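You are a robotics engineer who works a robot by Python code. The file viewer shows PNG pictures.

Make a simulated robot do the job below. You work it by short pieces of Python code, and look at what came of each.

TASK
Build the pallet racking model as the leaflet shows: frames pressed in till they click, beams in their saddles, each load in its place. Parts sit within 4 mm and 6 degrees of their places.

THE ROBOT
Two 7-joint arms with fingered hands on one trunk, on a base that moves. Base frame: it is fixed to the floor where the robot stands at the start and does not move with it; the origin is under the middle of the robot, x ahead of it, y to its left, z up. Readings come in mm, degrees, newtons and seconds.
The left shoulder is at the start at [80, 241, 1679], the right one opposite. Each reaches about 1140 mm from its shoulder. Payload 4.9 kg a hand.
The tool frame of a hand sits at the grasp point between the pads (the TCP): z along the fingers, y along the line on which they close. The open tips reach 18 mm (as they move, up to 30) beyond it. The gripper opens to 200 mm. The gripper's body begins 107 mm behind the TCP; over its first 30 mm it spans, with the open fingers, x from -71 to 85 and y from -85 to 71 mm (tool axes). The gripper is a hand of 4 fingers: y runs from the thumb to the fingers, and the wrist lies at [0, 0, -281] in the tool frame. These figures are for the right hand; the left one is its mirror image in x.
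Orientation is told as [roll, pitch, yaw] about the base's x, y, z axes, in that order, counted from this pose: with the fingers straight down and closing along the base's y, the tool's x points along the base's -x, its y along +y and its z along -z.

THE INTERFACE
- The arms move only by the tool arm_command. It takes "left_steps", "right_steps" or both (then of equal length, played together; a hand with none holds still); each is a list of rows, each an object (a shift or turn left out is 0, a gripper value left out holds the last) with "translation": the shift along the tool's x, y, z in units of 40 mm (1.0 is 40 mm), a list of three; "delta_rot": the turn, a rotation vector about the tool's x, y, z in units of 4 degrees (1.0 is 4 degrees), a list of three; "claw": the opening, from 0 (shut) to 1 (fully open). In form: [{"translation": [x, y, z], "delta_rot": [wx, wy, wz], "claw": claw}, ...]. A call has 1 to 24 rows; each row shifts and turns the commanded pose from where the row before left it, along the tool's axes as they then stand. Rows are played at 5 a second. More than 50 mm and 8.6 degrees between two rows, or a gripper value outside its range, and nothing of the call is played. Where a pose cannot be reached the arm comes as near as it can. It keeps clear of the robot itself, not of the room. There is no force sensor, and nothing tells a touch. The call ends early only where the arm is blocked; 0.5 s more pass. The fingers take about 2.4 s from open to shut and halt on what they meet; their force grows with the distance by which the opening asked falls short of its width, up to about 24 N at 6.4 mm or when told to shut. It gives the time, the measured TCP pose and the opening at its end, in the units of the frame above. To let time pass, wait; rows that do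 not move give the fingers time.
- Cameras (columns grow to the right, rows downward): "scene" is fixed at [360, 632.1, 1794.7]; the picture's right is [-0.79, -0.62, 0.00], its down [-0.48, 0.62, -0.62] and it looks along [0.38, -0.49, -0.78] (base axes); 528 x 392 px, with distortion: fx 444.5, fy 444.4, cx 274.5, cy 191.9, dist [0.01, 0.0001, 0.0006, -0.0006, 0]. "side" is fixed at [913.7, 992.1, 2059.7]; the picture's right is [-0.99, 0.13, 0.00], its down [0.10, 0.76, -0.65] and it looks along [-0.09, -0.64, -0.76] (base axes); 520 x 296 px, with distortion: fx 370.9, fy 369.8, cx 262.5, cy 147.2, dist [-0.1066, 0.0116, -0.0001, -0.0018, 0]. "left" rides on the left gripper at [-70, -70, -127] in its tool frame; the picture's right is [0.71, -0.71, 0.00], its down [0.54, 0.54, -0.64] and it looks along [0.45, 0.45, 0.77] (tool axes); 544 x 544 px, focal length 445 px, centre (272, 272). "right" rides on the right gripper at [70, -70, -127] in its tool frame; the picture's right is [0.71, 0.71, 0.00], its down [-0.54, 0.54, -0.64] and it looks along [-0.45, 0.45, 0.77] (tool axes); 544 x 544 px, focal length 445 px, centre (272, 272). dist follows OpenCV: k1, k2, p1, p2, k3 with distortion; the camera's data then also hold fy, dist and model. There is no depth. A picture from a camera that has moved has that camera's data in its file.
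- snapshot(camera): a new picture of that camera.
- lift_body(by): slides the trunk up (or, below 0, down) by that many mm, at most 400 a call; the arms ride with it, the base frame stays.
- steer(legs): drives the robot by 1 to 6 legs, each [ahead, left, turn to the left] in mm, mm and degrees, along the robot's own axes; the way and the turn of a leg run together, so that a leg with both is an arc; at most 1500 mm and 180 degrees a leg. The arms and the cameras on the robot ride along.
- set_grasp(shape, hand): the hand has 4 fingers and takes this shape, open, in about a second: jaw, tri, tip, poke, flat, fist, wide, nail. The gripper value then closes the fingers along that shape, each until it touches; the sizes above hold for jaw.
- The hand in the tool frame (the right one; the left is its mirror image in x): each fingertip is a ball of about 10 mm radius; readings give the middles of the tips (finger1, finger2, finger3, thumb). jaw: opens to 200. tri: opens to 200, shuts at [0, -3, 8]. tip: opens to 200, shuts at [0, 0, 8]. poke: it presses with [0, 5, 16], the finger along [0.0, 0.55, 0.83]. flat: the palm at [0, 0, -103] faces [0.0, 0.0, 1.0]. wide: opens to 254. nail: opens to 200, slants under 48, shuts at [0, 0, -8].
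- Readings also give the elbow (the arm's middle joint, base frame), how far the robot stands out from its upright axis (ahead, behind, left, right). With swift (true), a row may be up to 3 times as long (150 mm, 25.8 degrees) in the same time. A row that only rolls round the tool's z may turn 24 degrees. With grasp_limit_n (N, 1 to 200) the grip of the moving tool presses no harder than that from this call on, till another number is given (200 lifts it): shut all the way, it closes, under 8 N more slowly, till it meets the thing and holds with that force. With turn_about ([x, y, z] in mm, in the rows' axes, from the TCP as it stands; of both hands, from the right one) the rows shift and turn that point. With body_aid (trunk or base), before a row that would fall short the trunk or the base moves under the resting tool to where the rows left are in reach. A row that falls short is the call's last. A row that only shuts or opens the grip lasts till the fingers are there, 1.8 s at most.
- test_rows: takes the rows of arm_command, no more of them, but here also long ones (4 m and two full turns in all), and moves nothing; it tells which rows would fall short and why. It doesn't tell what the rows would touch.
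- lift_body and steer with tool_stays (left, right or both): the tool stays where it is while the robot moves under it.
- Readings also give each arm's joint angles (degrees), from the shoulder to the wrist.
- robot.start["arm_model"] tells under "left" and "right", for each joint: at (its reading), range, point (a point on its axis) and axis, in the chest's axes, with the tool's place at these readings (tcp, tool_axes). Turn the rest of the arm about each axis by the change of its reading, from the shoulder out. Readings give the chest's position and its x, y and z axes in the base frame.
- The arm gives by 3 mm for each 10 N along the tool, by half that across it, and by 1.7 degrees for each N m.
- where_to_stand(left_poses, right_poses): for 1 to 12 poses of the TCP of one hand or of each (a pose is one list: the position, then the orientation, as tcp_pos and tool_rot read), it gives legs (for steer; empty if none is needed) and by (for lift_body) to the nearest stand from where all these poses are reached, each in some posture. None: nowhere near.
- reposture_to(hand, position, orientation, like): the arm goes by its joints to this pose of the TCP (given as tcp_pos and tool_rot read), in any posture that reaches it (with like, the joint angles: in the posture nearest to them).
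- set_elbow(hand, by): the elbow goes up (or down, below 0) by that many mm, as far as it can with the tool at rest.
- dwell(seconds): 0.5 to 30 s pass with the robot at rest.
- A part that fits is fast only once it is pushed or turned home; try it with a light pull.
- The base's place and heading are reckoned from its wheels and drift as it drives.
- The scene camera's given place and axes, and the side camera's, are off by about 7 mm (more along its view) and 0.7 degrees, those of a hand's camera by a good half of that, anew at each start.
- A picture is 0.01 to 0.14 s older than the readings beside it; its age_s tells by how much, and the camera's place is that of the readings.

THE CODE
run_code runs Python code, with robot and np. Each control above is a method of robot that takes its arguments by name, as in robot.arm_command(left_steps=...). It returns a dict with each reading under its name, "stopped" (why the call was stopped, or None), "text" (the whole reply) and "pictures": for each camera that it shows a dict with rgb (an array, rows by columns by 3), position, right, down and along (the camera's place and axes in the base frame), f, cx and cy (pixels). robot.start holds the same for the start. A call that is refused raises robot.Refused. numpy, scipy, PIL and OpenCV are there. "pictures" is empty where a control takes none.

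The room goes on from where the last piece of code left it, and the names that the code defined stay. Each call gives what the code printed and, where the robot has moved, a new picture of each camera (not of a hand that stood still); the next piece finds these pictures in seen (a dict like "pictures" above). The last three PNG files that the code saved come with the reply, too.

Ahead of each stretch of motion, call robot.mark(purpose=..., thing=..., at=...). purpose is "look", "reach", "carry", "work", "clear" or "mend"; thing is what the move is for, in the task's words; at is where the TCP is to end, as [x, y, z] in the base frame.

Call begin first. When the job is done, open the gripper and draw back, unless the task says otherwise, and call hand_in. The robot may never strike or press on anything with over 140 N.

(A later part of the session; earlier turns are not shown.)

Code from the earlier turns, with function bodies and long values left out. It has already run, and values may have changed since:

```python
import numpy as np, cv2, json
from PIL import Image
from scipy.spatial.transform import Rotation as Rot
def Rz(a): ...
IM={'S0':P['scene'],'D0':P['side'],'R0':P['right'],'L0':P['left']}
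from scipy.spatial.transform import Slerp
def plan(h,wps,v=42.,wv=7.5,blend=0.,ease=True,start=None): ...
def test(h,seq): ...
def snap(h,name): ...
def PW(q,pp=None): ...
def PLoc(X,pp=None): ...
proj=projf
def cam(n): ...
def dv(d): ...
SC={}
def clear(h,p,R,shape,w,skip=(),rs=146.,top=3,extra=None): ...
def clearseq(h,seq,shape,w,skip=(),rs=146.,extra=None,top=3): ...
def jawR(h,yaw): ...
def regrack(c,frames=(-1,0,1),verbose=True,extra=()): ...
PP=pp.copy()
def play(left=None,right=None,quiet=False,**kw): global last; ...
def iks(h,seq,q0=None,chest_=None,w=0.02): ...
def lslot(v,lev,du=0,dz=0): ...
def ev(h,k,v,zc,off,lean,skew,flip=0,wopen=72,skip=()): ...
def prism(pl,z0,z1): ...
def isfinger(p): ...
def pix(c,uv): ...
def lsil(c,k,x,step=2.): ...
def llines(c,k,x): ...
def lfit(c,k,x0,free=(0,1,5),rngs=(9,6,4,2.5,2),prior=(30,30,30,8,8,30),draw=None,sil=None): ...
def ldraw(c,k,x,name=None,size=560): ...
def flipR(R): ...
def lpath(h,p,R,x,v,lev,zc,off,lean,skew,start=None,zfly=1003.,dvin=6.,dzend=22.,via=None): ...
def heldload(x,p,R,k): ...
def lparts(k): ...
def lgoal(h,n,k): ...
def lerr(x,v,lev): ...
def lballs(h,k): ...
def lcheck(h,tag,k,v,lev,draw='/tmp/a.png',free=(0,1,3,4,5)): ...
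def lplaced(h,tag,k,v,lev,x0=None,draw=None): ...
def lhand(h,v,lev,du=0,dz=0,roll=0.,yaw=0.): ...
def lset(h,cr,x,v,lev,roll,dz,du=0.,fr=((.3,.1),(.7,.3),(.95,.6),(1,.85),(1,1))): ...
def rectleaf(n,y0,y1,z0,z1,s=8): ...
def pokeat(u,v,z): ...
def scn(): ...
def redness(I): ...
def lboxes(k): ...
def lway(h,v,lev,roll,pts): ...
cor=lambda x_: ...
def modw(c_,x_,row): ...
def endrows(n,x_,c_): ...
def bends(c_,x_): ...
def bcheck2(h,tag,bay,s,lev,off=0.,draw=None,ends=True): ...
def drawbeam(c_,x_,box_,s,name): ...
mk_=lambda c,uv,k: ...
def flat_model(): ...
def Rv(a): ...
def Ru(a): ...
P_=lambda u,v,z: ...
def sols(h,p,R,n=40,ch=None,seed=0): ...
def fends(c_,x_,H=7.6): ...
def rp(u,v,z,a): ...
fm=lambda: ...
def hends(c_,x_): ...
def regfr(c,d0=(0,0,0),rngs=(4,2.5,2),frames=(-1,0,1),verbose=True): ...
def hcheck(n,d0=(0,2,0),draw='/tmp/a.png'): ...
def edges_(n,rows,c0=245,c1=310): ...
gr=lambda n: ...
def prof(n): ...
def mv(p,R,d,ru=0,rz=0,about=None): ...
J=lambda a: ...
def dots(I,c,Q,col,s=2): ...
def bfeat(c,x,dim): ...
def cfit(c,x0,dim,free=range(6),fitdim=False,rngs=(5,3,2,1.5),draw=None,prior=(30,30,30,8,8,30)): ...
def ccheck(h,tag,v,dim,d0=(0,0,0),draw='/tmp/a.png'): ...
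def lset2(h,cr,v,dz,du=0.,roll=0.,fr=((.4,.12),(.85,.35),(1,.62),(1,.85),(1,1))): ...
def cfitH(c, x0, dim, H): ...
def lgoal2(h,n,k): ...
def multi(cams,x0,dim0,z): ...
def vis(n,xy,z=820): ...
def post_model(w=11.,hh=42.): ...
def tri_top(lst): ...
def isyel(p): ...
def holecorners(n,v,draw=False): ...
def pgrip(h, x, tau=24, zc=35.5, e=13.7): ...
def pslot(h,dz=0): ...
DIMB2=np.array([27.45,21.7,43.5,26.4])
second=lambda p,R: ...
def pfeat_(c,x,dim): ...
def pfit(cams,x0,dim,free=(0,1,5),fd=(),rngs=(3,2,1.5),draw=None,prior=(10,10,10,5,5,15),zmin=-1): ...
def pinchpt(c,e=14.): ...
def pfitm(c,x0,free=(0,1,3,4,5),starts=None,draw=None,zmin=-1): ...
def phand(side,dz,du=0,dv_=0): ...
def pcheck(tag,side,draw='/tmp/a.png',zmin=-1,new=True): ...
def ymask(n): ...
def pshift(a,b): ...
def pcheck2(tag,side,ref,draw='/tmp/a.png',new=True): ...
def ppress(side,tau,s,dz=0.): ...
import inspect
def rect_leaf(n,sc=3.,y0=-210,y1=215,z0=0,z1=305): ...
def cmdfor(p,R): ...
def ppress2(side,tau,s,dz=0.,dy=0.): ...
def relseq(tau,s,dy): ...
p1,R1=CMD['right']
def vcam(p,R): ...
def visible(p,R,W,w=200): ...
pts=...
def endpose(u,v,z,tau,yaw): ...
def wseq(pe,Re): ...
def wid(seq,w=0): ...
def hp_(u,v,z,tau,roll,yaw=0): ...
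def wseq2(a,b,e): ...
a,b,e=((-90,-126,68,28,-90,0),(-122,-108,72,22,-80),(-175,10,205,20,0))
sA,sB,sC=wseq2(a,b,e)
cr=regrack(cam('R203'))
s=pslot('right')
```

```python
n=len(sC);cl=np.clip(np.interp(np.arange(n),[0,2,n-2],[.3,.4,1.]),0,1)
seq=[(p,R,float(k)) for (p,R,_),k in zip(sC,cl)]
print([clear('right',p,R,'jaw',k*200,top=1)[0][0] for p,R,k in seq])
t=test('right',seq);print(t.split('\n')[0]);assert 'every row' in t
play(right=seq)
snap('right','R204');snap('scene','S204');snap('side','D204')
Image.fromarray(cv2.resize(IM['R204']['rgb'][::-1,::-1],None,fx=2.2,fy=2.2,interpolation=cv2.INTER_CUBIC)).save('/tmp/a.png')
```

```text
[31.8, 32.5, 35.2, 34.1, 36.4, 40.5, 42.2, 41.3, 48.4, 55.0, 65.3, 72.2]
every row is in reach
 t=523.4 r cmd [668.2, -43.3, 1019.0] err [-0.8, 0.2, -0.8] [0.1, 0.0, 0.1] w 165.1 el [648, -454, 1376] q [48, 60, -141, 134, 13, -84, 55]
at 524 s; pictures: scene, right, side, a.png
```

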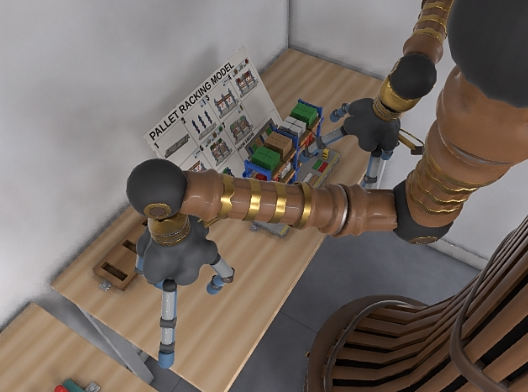

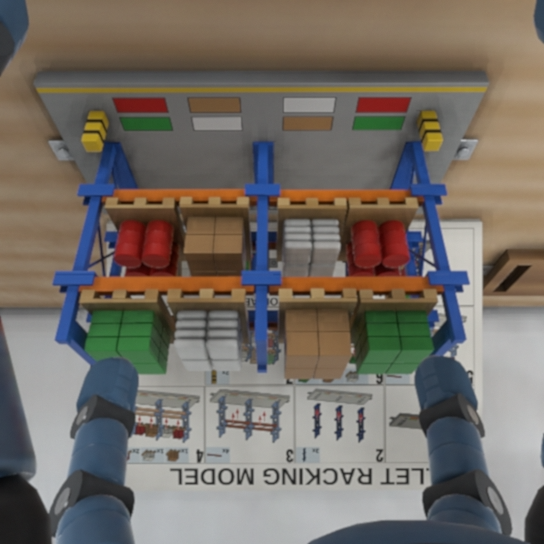

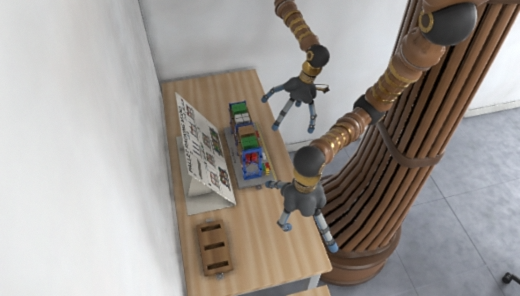

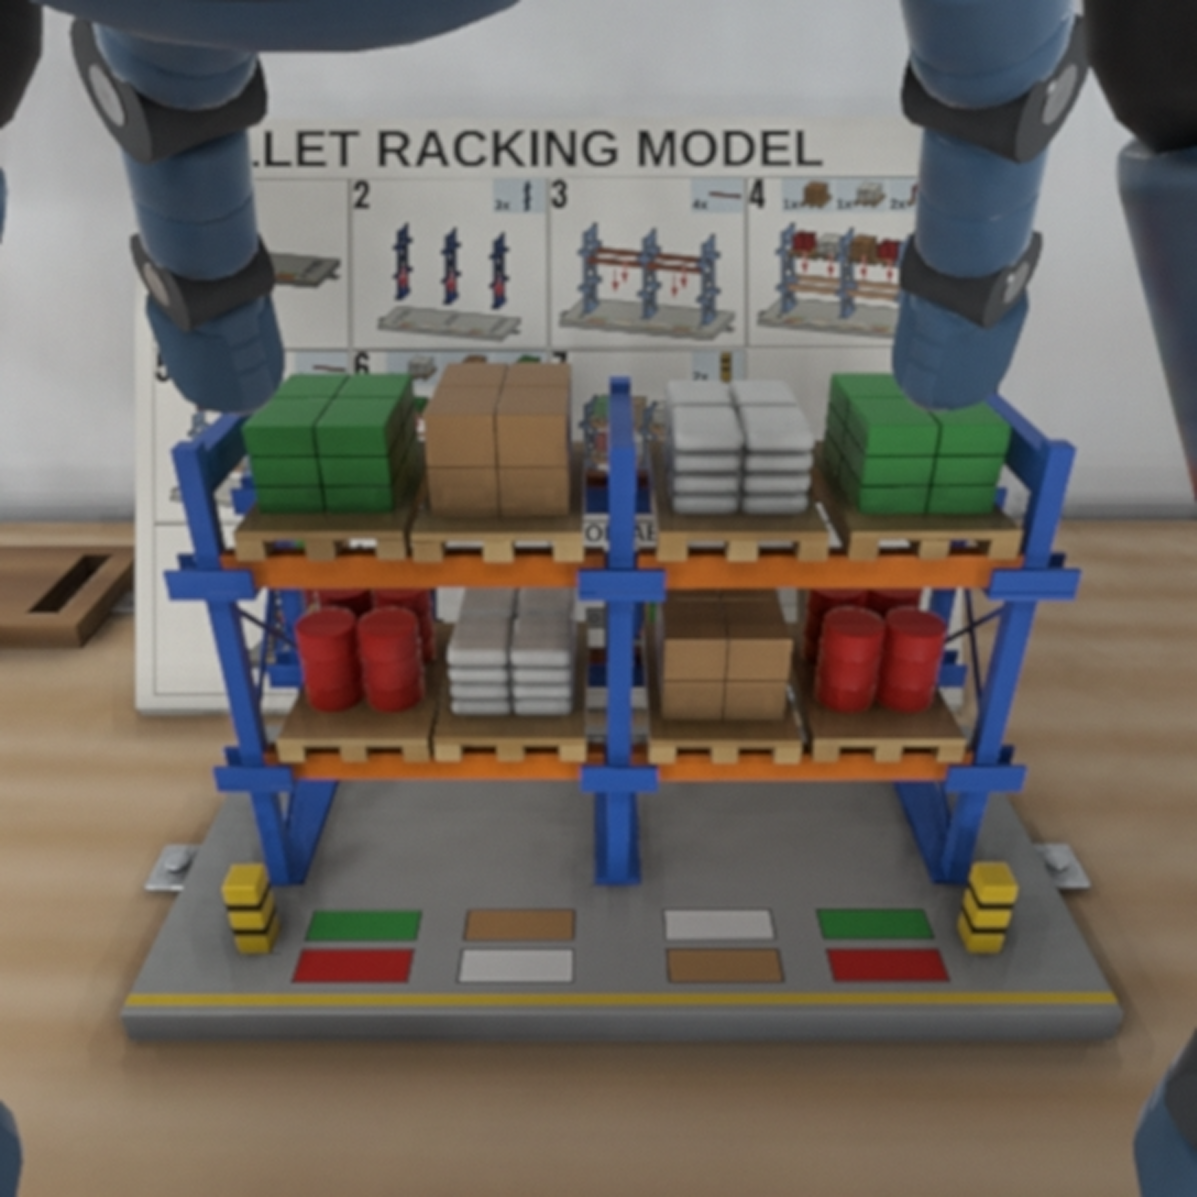

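```python
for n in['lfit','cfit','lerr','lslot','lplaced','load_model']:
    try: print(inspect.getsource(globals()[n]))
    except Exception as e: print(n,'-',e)
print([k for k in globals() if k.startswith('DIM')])
cr=regrack(cam('R204'))
for k in['rL0','wL0','bR0','rR0','gL1','bL1','wR1','gR1']:
    x,B=SC[k];print(k,PLoc(x[:3]).round(1),(x[3:]-[0,0,PP[3]]).round(1),B.min((0,1)).round(1),B.max((0,1)).round(1))
for side in('left','right'):
    s=pslot(side)
    x,info=pfitm(cr,pslot(side,-.3),free=(0,1,3,4,5),starts=[(a_,b_,0) for a_ in(-.6,0,.6) for b_ in(-.6,0,.6)],zmin=10.5)
    print(side,np.r_[(x[:3]-s[:3])@Rz(PP[3]),x[3],x[4],x[5]-PP[3]].round(2),info)
```

```text
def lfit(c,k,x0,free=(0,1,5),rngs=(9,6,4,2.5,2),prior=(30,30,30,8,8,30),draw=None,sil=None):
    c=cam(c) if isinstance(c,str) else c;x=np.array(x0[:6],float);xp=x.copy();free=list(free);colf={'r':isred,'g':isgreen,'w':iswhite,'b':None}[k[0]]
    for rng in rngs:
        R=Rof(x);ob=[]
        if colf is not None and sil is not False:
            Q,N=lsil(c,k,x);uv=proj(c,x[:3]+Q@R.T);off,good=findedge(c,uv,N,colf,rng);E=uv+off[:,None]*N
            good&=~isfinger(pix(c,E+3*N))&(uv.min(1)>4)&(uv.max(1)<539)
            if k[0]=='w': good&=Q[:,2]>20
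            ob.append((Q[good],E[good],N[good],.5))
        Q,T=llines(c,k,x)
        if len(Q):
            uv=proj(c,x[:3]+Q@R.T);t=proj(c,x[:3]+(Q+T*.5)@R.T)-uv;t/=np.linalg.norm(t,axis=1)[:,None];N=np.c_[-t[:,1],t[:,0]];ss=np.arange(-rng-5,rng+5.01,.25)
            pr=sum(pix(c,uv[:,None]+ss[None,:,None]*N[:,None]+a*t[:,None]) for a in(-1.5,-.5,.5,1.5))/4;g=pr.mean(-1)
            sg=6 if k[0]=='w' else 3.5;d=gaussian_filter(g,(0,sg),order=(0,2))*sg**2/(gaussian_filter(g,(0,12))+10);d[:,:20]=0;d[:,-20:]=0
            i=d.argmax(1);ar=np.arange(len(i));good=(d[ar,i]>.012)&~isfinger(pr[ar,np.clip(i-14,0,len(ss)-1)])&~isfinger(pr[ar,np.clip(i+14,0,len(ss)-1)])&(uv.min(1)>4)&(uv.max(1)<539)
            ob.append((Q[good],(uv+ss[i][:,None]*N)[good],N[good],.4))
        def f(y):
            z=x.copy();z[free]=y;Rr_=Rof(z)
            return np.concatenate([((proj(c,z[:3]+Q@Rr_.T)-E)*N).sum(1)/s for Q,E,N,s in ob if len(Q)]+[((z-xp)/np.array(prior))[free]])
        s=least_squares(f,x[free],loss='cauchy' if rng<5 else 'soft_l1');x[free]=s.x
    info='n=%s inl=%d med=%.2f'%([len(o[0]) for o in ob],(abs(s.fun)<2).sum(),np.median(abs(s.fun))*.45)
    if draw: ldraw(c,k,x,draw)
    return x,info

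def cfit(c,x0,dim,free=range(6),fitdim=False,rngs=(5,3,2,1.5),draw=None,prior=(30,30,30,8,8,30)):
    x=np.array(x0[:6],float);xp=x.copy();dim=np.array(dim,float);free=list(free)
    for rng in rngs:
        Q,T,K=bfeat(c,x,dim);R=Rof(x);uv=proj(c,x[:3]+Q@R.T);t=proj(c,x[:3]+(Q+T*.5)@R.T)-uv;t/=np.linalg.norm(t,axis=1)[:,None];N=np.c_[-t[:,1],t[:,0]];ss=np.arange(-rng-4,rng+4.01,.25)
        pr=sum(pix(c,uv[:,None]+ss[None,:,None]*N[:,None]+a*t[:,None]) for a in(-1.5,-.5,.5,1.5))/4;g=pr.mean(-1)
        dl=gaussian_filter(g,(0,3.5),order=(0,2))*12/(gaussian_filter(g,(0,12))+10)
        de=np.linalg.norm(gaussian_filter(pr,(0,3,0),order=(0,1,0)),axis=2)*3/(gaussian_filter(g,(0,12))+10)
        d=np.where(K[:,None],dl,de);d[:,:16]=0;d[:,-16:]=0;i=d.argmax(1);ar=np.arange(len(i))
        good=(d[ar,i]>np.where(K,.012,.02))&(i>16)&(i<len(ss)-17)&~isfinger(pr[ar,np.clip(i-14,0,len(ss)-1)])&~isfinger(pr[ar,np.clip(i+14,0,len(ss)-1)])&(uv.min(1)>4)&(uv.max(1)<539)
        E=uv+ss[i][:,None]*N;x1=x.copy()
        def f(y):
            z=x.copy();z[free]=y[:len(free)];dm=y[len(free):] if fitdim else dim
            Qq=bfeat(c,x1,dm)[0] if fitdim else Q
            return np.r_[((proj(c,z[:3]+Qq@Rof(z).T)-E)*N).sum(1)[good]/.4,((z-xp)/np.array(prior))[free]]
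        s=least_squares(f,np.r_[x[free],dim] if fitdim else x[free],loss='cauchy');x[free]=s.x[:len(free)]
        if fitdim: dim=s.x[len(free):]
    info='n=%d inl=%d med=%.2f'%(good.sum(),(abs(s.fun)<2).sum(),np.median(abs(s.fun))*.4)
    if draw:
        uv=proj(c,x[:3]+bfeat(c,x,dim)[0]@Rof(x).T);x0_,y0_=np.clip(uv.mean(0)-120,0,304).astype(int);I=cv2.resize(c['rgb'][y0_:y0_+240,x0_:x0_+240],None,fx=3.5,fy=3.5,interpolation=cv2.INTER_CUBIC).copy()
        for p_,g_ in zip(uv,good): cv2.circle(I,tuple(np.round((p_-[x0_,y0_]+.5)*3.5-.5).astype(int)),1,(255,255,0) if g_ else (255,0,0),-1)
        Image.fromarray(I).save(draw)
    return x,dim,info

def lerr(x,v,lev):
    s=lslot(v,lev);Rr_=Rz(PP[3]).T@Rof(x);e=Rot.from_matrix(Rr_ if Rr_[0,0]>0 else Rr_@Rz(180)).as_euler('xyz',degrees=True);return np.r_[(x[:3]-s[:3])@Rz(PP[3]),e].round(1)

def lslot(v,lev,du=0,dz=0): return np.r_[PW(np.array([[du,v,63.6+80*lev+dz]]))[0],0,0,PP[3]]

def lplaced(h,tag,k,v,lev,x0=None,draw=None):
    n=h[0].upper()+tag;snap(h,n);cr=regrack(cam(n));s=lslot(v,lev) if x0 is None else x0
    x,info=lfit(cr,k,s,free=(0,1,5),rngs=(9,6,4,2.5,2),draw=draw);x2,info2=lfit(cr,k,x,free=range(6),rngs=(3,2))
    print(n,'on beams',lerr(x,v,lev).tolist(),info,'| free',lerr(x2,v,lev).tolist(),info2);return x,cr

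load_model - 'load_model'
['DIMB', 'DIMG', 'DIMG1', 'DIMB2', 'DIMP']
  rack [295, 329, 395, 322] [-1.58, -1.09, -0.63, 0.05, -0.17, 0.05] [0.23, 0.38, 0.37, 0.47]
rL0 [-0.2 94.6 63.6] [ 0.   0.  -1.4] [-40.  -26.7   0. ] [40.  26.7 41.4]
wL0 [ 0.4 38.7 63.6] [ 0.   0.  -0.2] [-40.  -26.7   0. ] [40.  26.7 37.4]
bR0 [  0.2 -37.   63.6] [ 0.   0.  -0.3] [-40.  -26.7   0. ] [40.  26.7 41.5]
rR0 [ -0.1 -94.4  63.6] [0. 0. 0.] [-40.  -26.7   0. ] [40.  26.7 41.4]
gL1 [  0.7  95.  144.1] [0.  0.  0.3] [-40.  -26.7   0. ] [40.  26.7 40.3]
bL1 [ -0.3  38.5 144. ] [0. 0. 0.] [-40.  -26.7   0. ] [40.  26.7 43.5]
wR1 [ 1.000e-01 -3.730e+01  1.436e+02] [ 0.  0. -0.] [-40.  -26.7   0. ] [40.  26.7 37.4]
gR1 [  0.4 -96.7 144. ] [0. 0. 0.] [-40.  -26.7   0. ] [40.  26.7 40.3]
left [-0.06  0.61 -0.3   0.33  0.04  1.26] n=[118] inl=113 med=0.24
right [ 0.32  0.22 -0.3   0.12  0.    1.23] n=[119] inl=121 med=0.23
at 524 s; pictures: none, as the robot has not moved
```

```python
slots={'rL0':(94.9,0),'wL0':(36.8,0),'bR0':(-36.8,0),'rR0':(-94.9,0),'gL1':(94.9,1),'bL1':(36.8,1),'wR1':(-36.8,1),'gR1':(-94.9,1)}
# average a few stills for less grain
acc=[IM['R204']['rgb'].astype(float)]
for i in range(5):
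    snap('right','R205');acc.append(IM['R205']['rgb'].astype(float))
print([np.abs(a-acc[-1]).mean().round(2) for a in acc])
IM['R205']=dict(IM['R205'],rgb=np.mean(acc[1:],0).round().astype(np.uint8));cr=regrack(cam('R205'))
for k,(v,lev) in slots.items():
    try:
        if k[0]=='b': x,_,info=cfit(cr,SC[k][0],DIMB2,free=(0,1,5),rngs=(3,2,1.5))
        else: x,info=lfit(cr,k,SC[k][0],free=(0,1,5),rngs=(3,2,1.5))
        print(k,lerr(x,v,lev).tolist(),info)
    except Exception as ex: print(k,ex)
# rectify on the plane of the pallets' fronts
sc=5;vs=np.arange(150,-150,-1/sc);
def strip(z0,z1,u=-40):
    zs=np.arange(z1,z0,-1/sc);V,Z=np.meshgrid(vs,zs);uv=proj(cr,PW(np.c_[np.full(V.size,u),V.ravel(),Z.ravel()])).astype(np.float32).reshape(V.shape+(2,))
    return cv2.remap(cr['rgb'],uv[...,0],uv[...,1],cv2.INTER_CUBIC).copy(),(lambda v,z:(int(round((150-v)*sc)),int(round((z1-z)*sc))))
print(SC['rL0'][1].round(1))
out=[]
for lev in(1,0):
    zb=63.6+80*lev;I,f=strip(zb-25,zb+60)
    for k,(v,l) in slots.items():
        if l==lev:
            for vv in(v-26.7,v+26.7): cv2.line(I,f(vv,zb-4),f(vv,zb+13),(0,255,255),1)
            cv2.line(I,f(v+26.7,zb),f(v-26.7,zb),(255,0,255),1)
    out.append(I)
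Image.fromarray(np.vstack(out)).save('/tmp/a.png')
```

```text
[np.float64(8.62), np.float64(6.81), np.float64(1.79), np.float64(7.58), np.float64(5.58), np.float64(0.0)]
  rack [321, 325, 392, 320] [-1.6, -1.01, -0.69, 0.05, -0.18, 0.04] [0.23, 0.38, 0.36, 0.49]
rL0 [3.4, 0.8, 0.0, 0.0, 0.0, -0.1] n=[48] inl=47 med=0.39
wL0 [-1.4, 2.6, 0.0, 0.0, 0.0, 0.8] n=[13, 74] inl=87 med=0.28
bR0 [0.3, -0.4, 0.0, 0.0, 0.0, 0.0] n=185 inl=167 med=0.22
rR0 [3.2, -1.2, 0.0, 0.0, 0.0, 1.1] n=[35] inl=36 med=0.25
gL1 [-0.3, -0.0, 0.5, 0.0, 0.0, 0.4] n=[38, 105] inl=136 med=0.23
bL1 [0.7, 2.5, 0.4, 0.0, 0.0, 0.1] n=242 inl=229 med=0.26
wR1 [6.1, -2.1, 0.0, 0.0, 0.0, -0.4] n=[12, 86] inl=95 med=0.24
gR1 [-0.3, -1.6, 0.4, 0.0, 0.0, 0.9] n=[39, 63] inl=95 med=0.20
[[[-40.  -26.7   0. ]
  [ 40.   26.7   9.3]]

 [[-24.2 -15.2   8. ]
  [ -3.6  -6.6  41.4]]

 [[-18.2 -21.2   8. ]
  [ -9.6  -0.6  41.4]]

 [[-21.9 -18.9   8. ]
  [ -5.9  -2.9  41.4]]

 [[-24.2   6.6   8. ]
  [ -3.6  15.2  41.4]]

 [[-18.2   0.6   8. ]
  [ -9.6  21.2  41.4]]

 [[-21.9   2.9   8. ]
  [ -5.9  18.9  41.4]]

 [[  3.6 -15.2   8. ]
  [ 24.2  -6.6  41.4]]

 [[  9.6 -21.2   8. ]
  [ 18.2  -0.6  41.4]]

 [[  5.9 -18.9   8. ]
  [ 21.9  -2.9  41.4]]

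 [[  3.6   6.6   8. ]
  [ 24.2  15.2  41.4]]

 [[  9.6   0.6   8. ]
  [ 18.2  21.2  41.4]]

 [[  5.9   2.9   8. ]
  [ 21.9  18.9  41.4]]]
at 524 s; pictures: a.png
```

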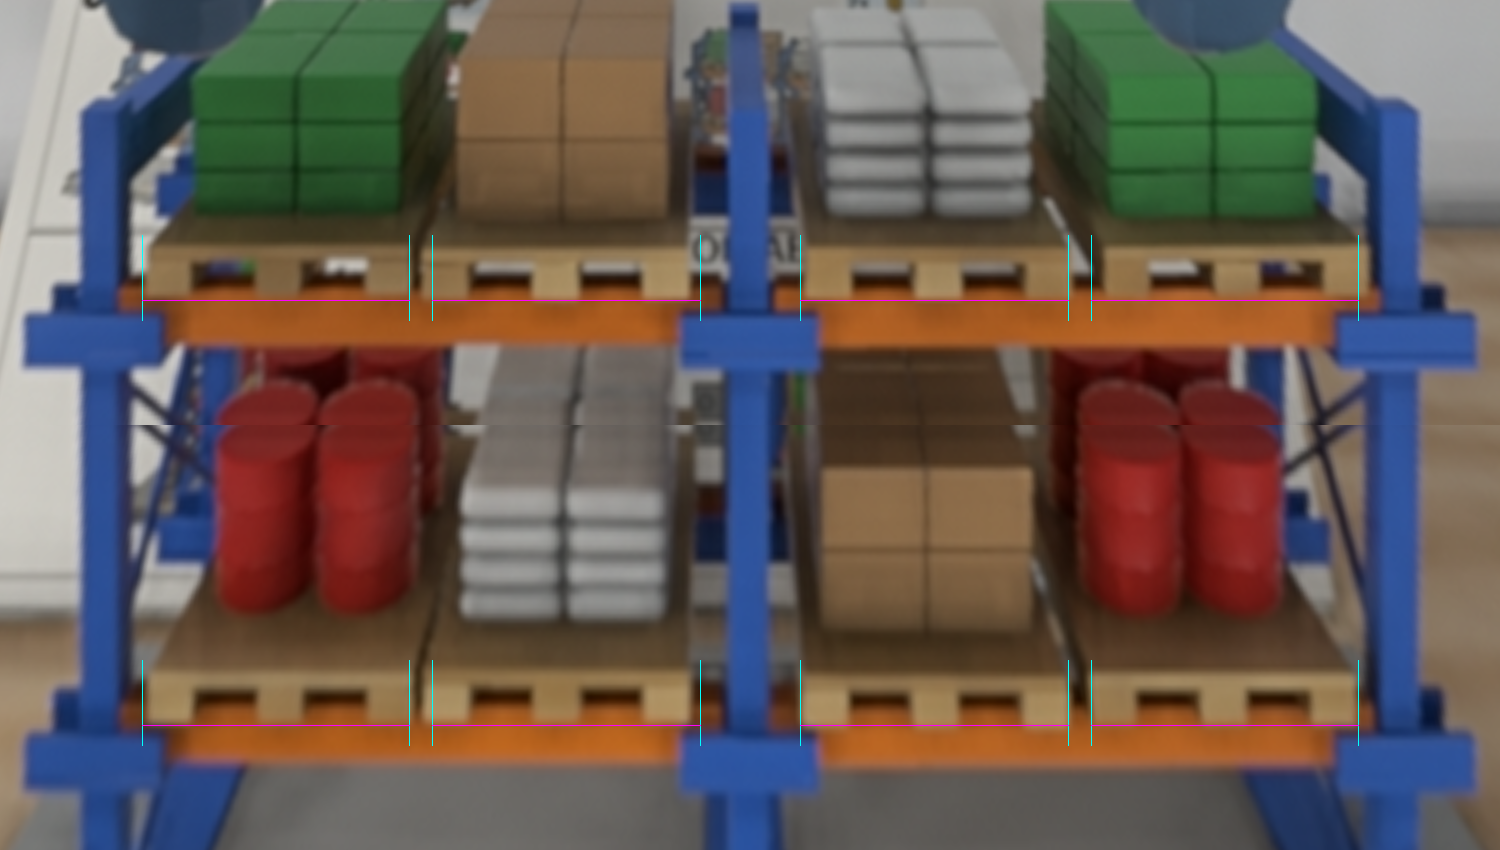

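```python
from scipy.ndimage import gaussian_filter1d as g1
def samp(Pl): return pix(cr,proj(cr,PW(np.array(Pl,float))))
for k,(v,lev) in slots.items():
    zb=63.6+80*lev;vv=np.arange(v-12,v+12,.1)
    pr=np.mean([samp(np.c_[np.full(len(vv),-40),vv,np.full(len(vv),zb+z)]) for z in(1.2,1.8,2.4)],0);y=pr[:,1]/pr[:,0]
    d=g1(y,4,order=1);vc=(vv[d.argmax()]+vv[d.argmin()])/2
    zz=np.arange(zb-5,zb+4,.05);res=[]
    for vb in(vc,vc+21*np.sign(-v)*(1 if abs(v)>60 else -1)):
        pr=np.mean([samp(np.c_[np.full(len(zz),-40),np.full(len(zz),vb+a),zz]) for a in(-2,-1,0,1,2)],0);y=pr[:,1]/pr[:,0];ze=zz[g1(y,8,order=1).argmax()]
        cp=PLoc(cr['position']);res.append(round(float((ze-zb)*(-40-cp[0])/(cp[2]-zb)),1))
    print(k,'across %.1f'%(vc-v),'in depth',res)
# floor marks, for the places across
for nm,u in(('front row',None),('back row',None)): pass
us=np.arange(-90,-30,.2);vs_=np.arange(150,-150,-.2);V,U=np.meshgrid(vs_,us[::-1]);uv=proj(cr,PW(np.c_[U.ravel(),V.ravel(),np.zeros(V.size)])).astype(np.float32).reshape(V.shape+(2,))
I=cv2.remap(cr['rgb'],uv[...,0],uv[...,1],cv2.INTER_CUBIC).copy()
for v in(94.9,36.8,-36.8,-94.9): cv2.line(I,(int((150-v)*5),0),(int((150-v)*5),300),(0,255,255),1)
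Image.fromarray(I).save('/tmp/a.png')
Image.fromarray(cv2.resize(np.hstack([IM['S0']['rgb'],IM['S204']['rgb']]),None,fx=1.6,fy=1.6,interpolation=cv2.INTER_CUBIC)).save('/tmp/b.png')
Image.fromarray(cv2.resize(np.hstack([IM['D0']['rgb'],IM['D204']['rgb']]),None,fx=1.6,fy=1.6,interpolation=cv2.INTER_CUBIC)).save('/tmp/c.png')
```

```text
rL0 across -0.9 in depth [0.9, 0.7]
wL0 across 2.1 in depth [0.9, 0.9]
bR0 across -0.1 in depth [-0.4, -0.6]
rR0 across 0.2 in depth [0.4, 0.5]
gL1 across -0.4 in depth [1.6, 1.8]
bL1 across 2.2 in depth [-0.1, 0.4]
wR1 across -0.7 in depth [0.4, 0.9]
gR1 across -2.5 in depth [2.1, 1.2]
at 524 s; pictures: a.png, b.png, c.png
```

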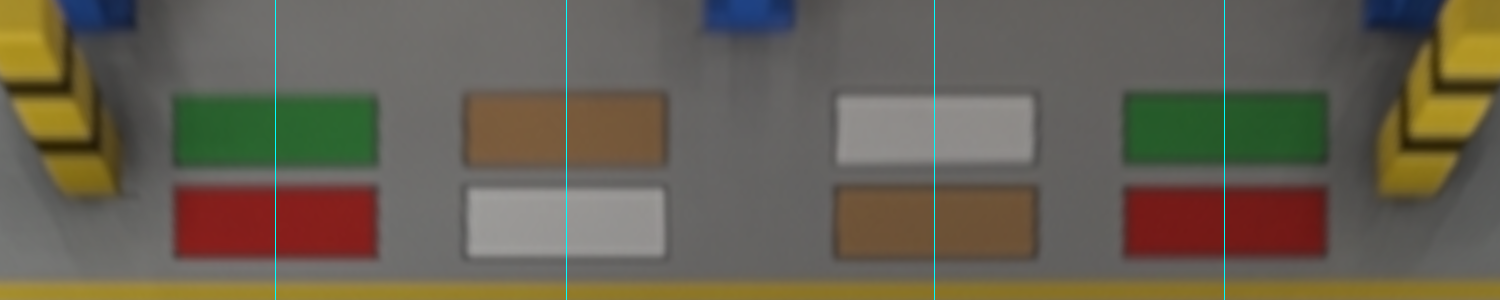

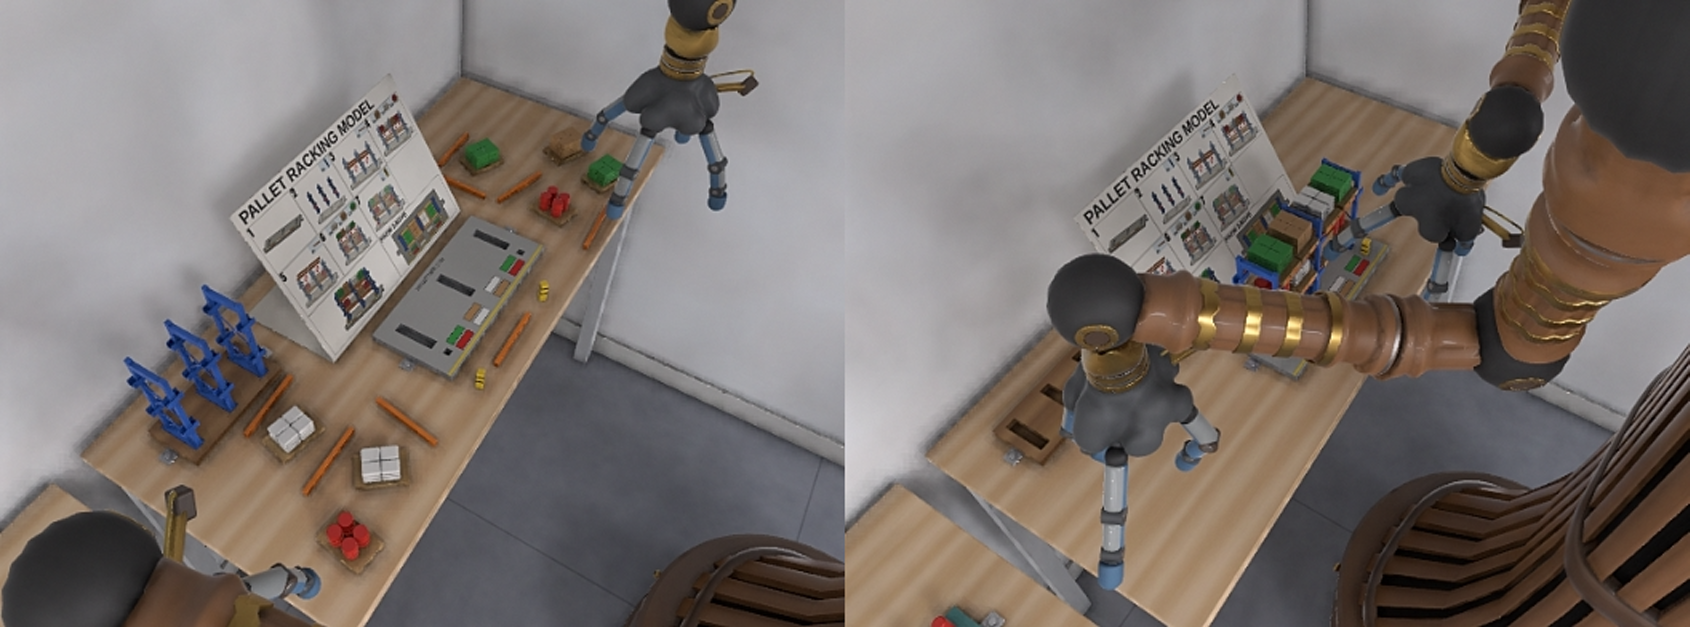

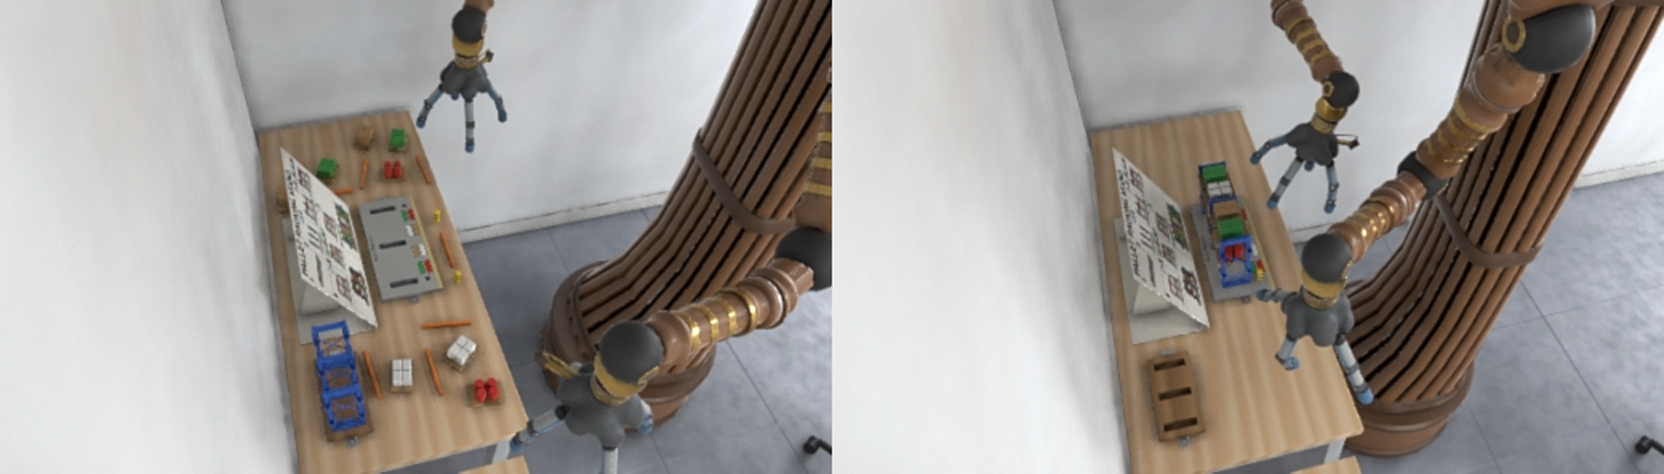

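Request:
hand_in()

```text
Handed in.
```

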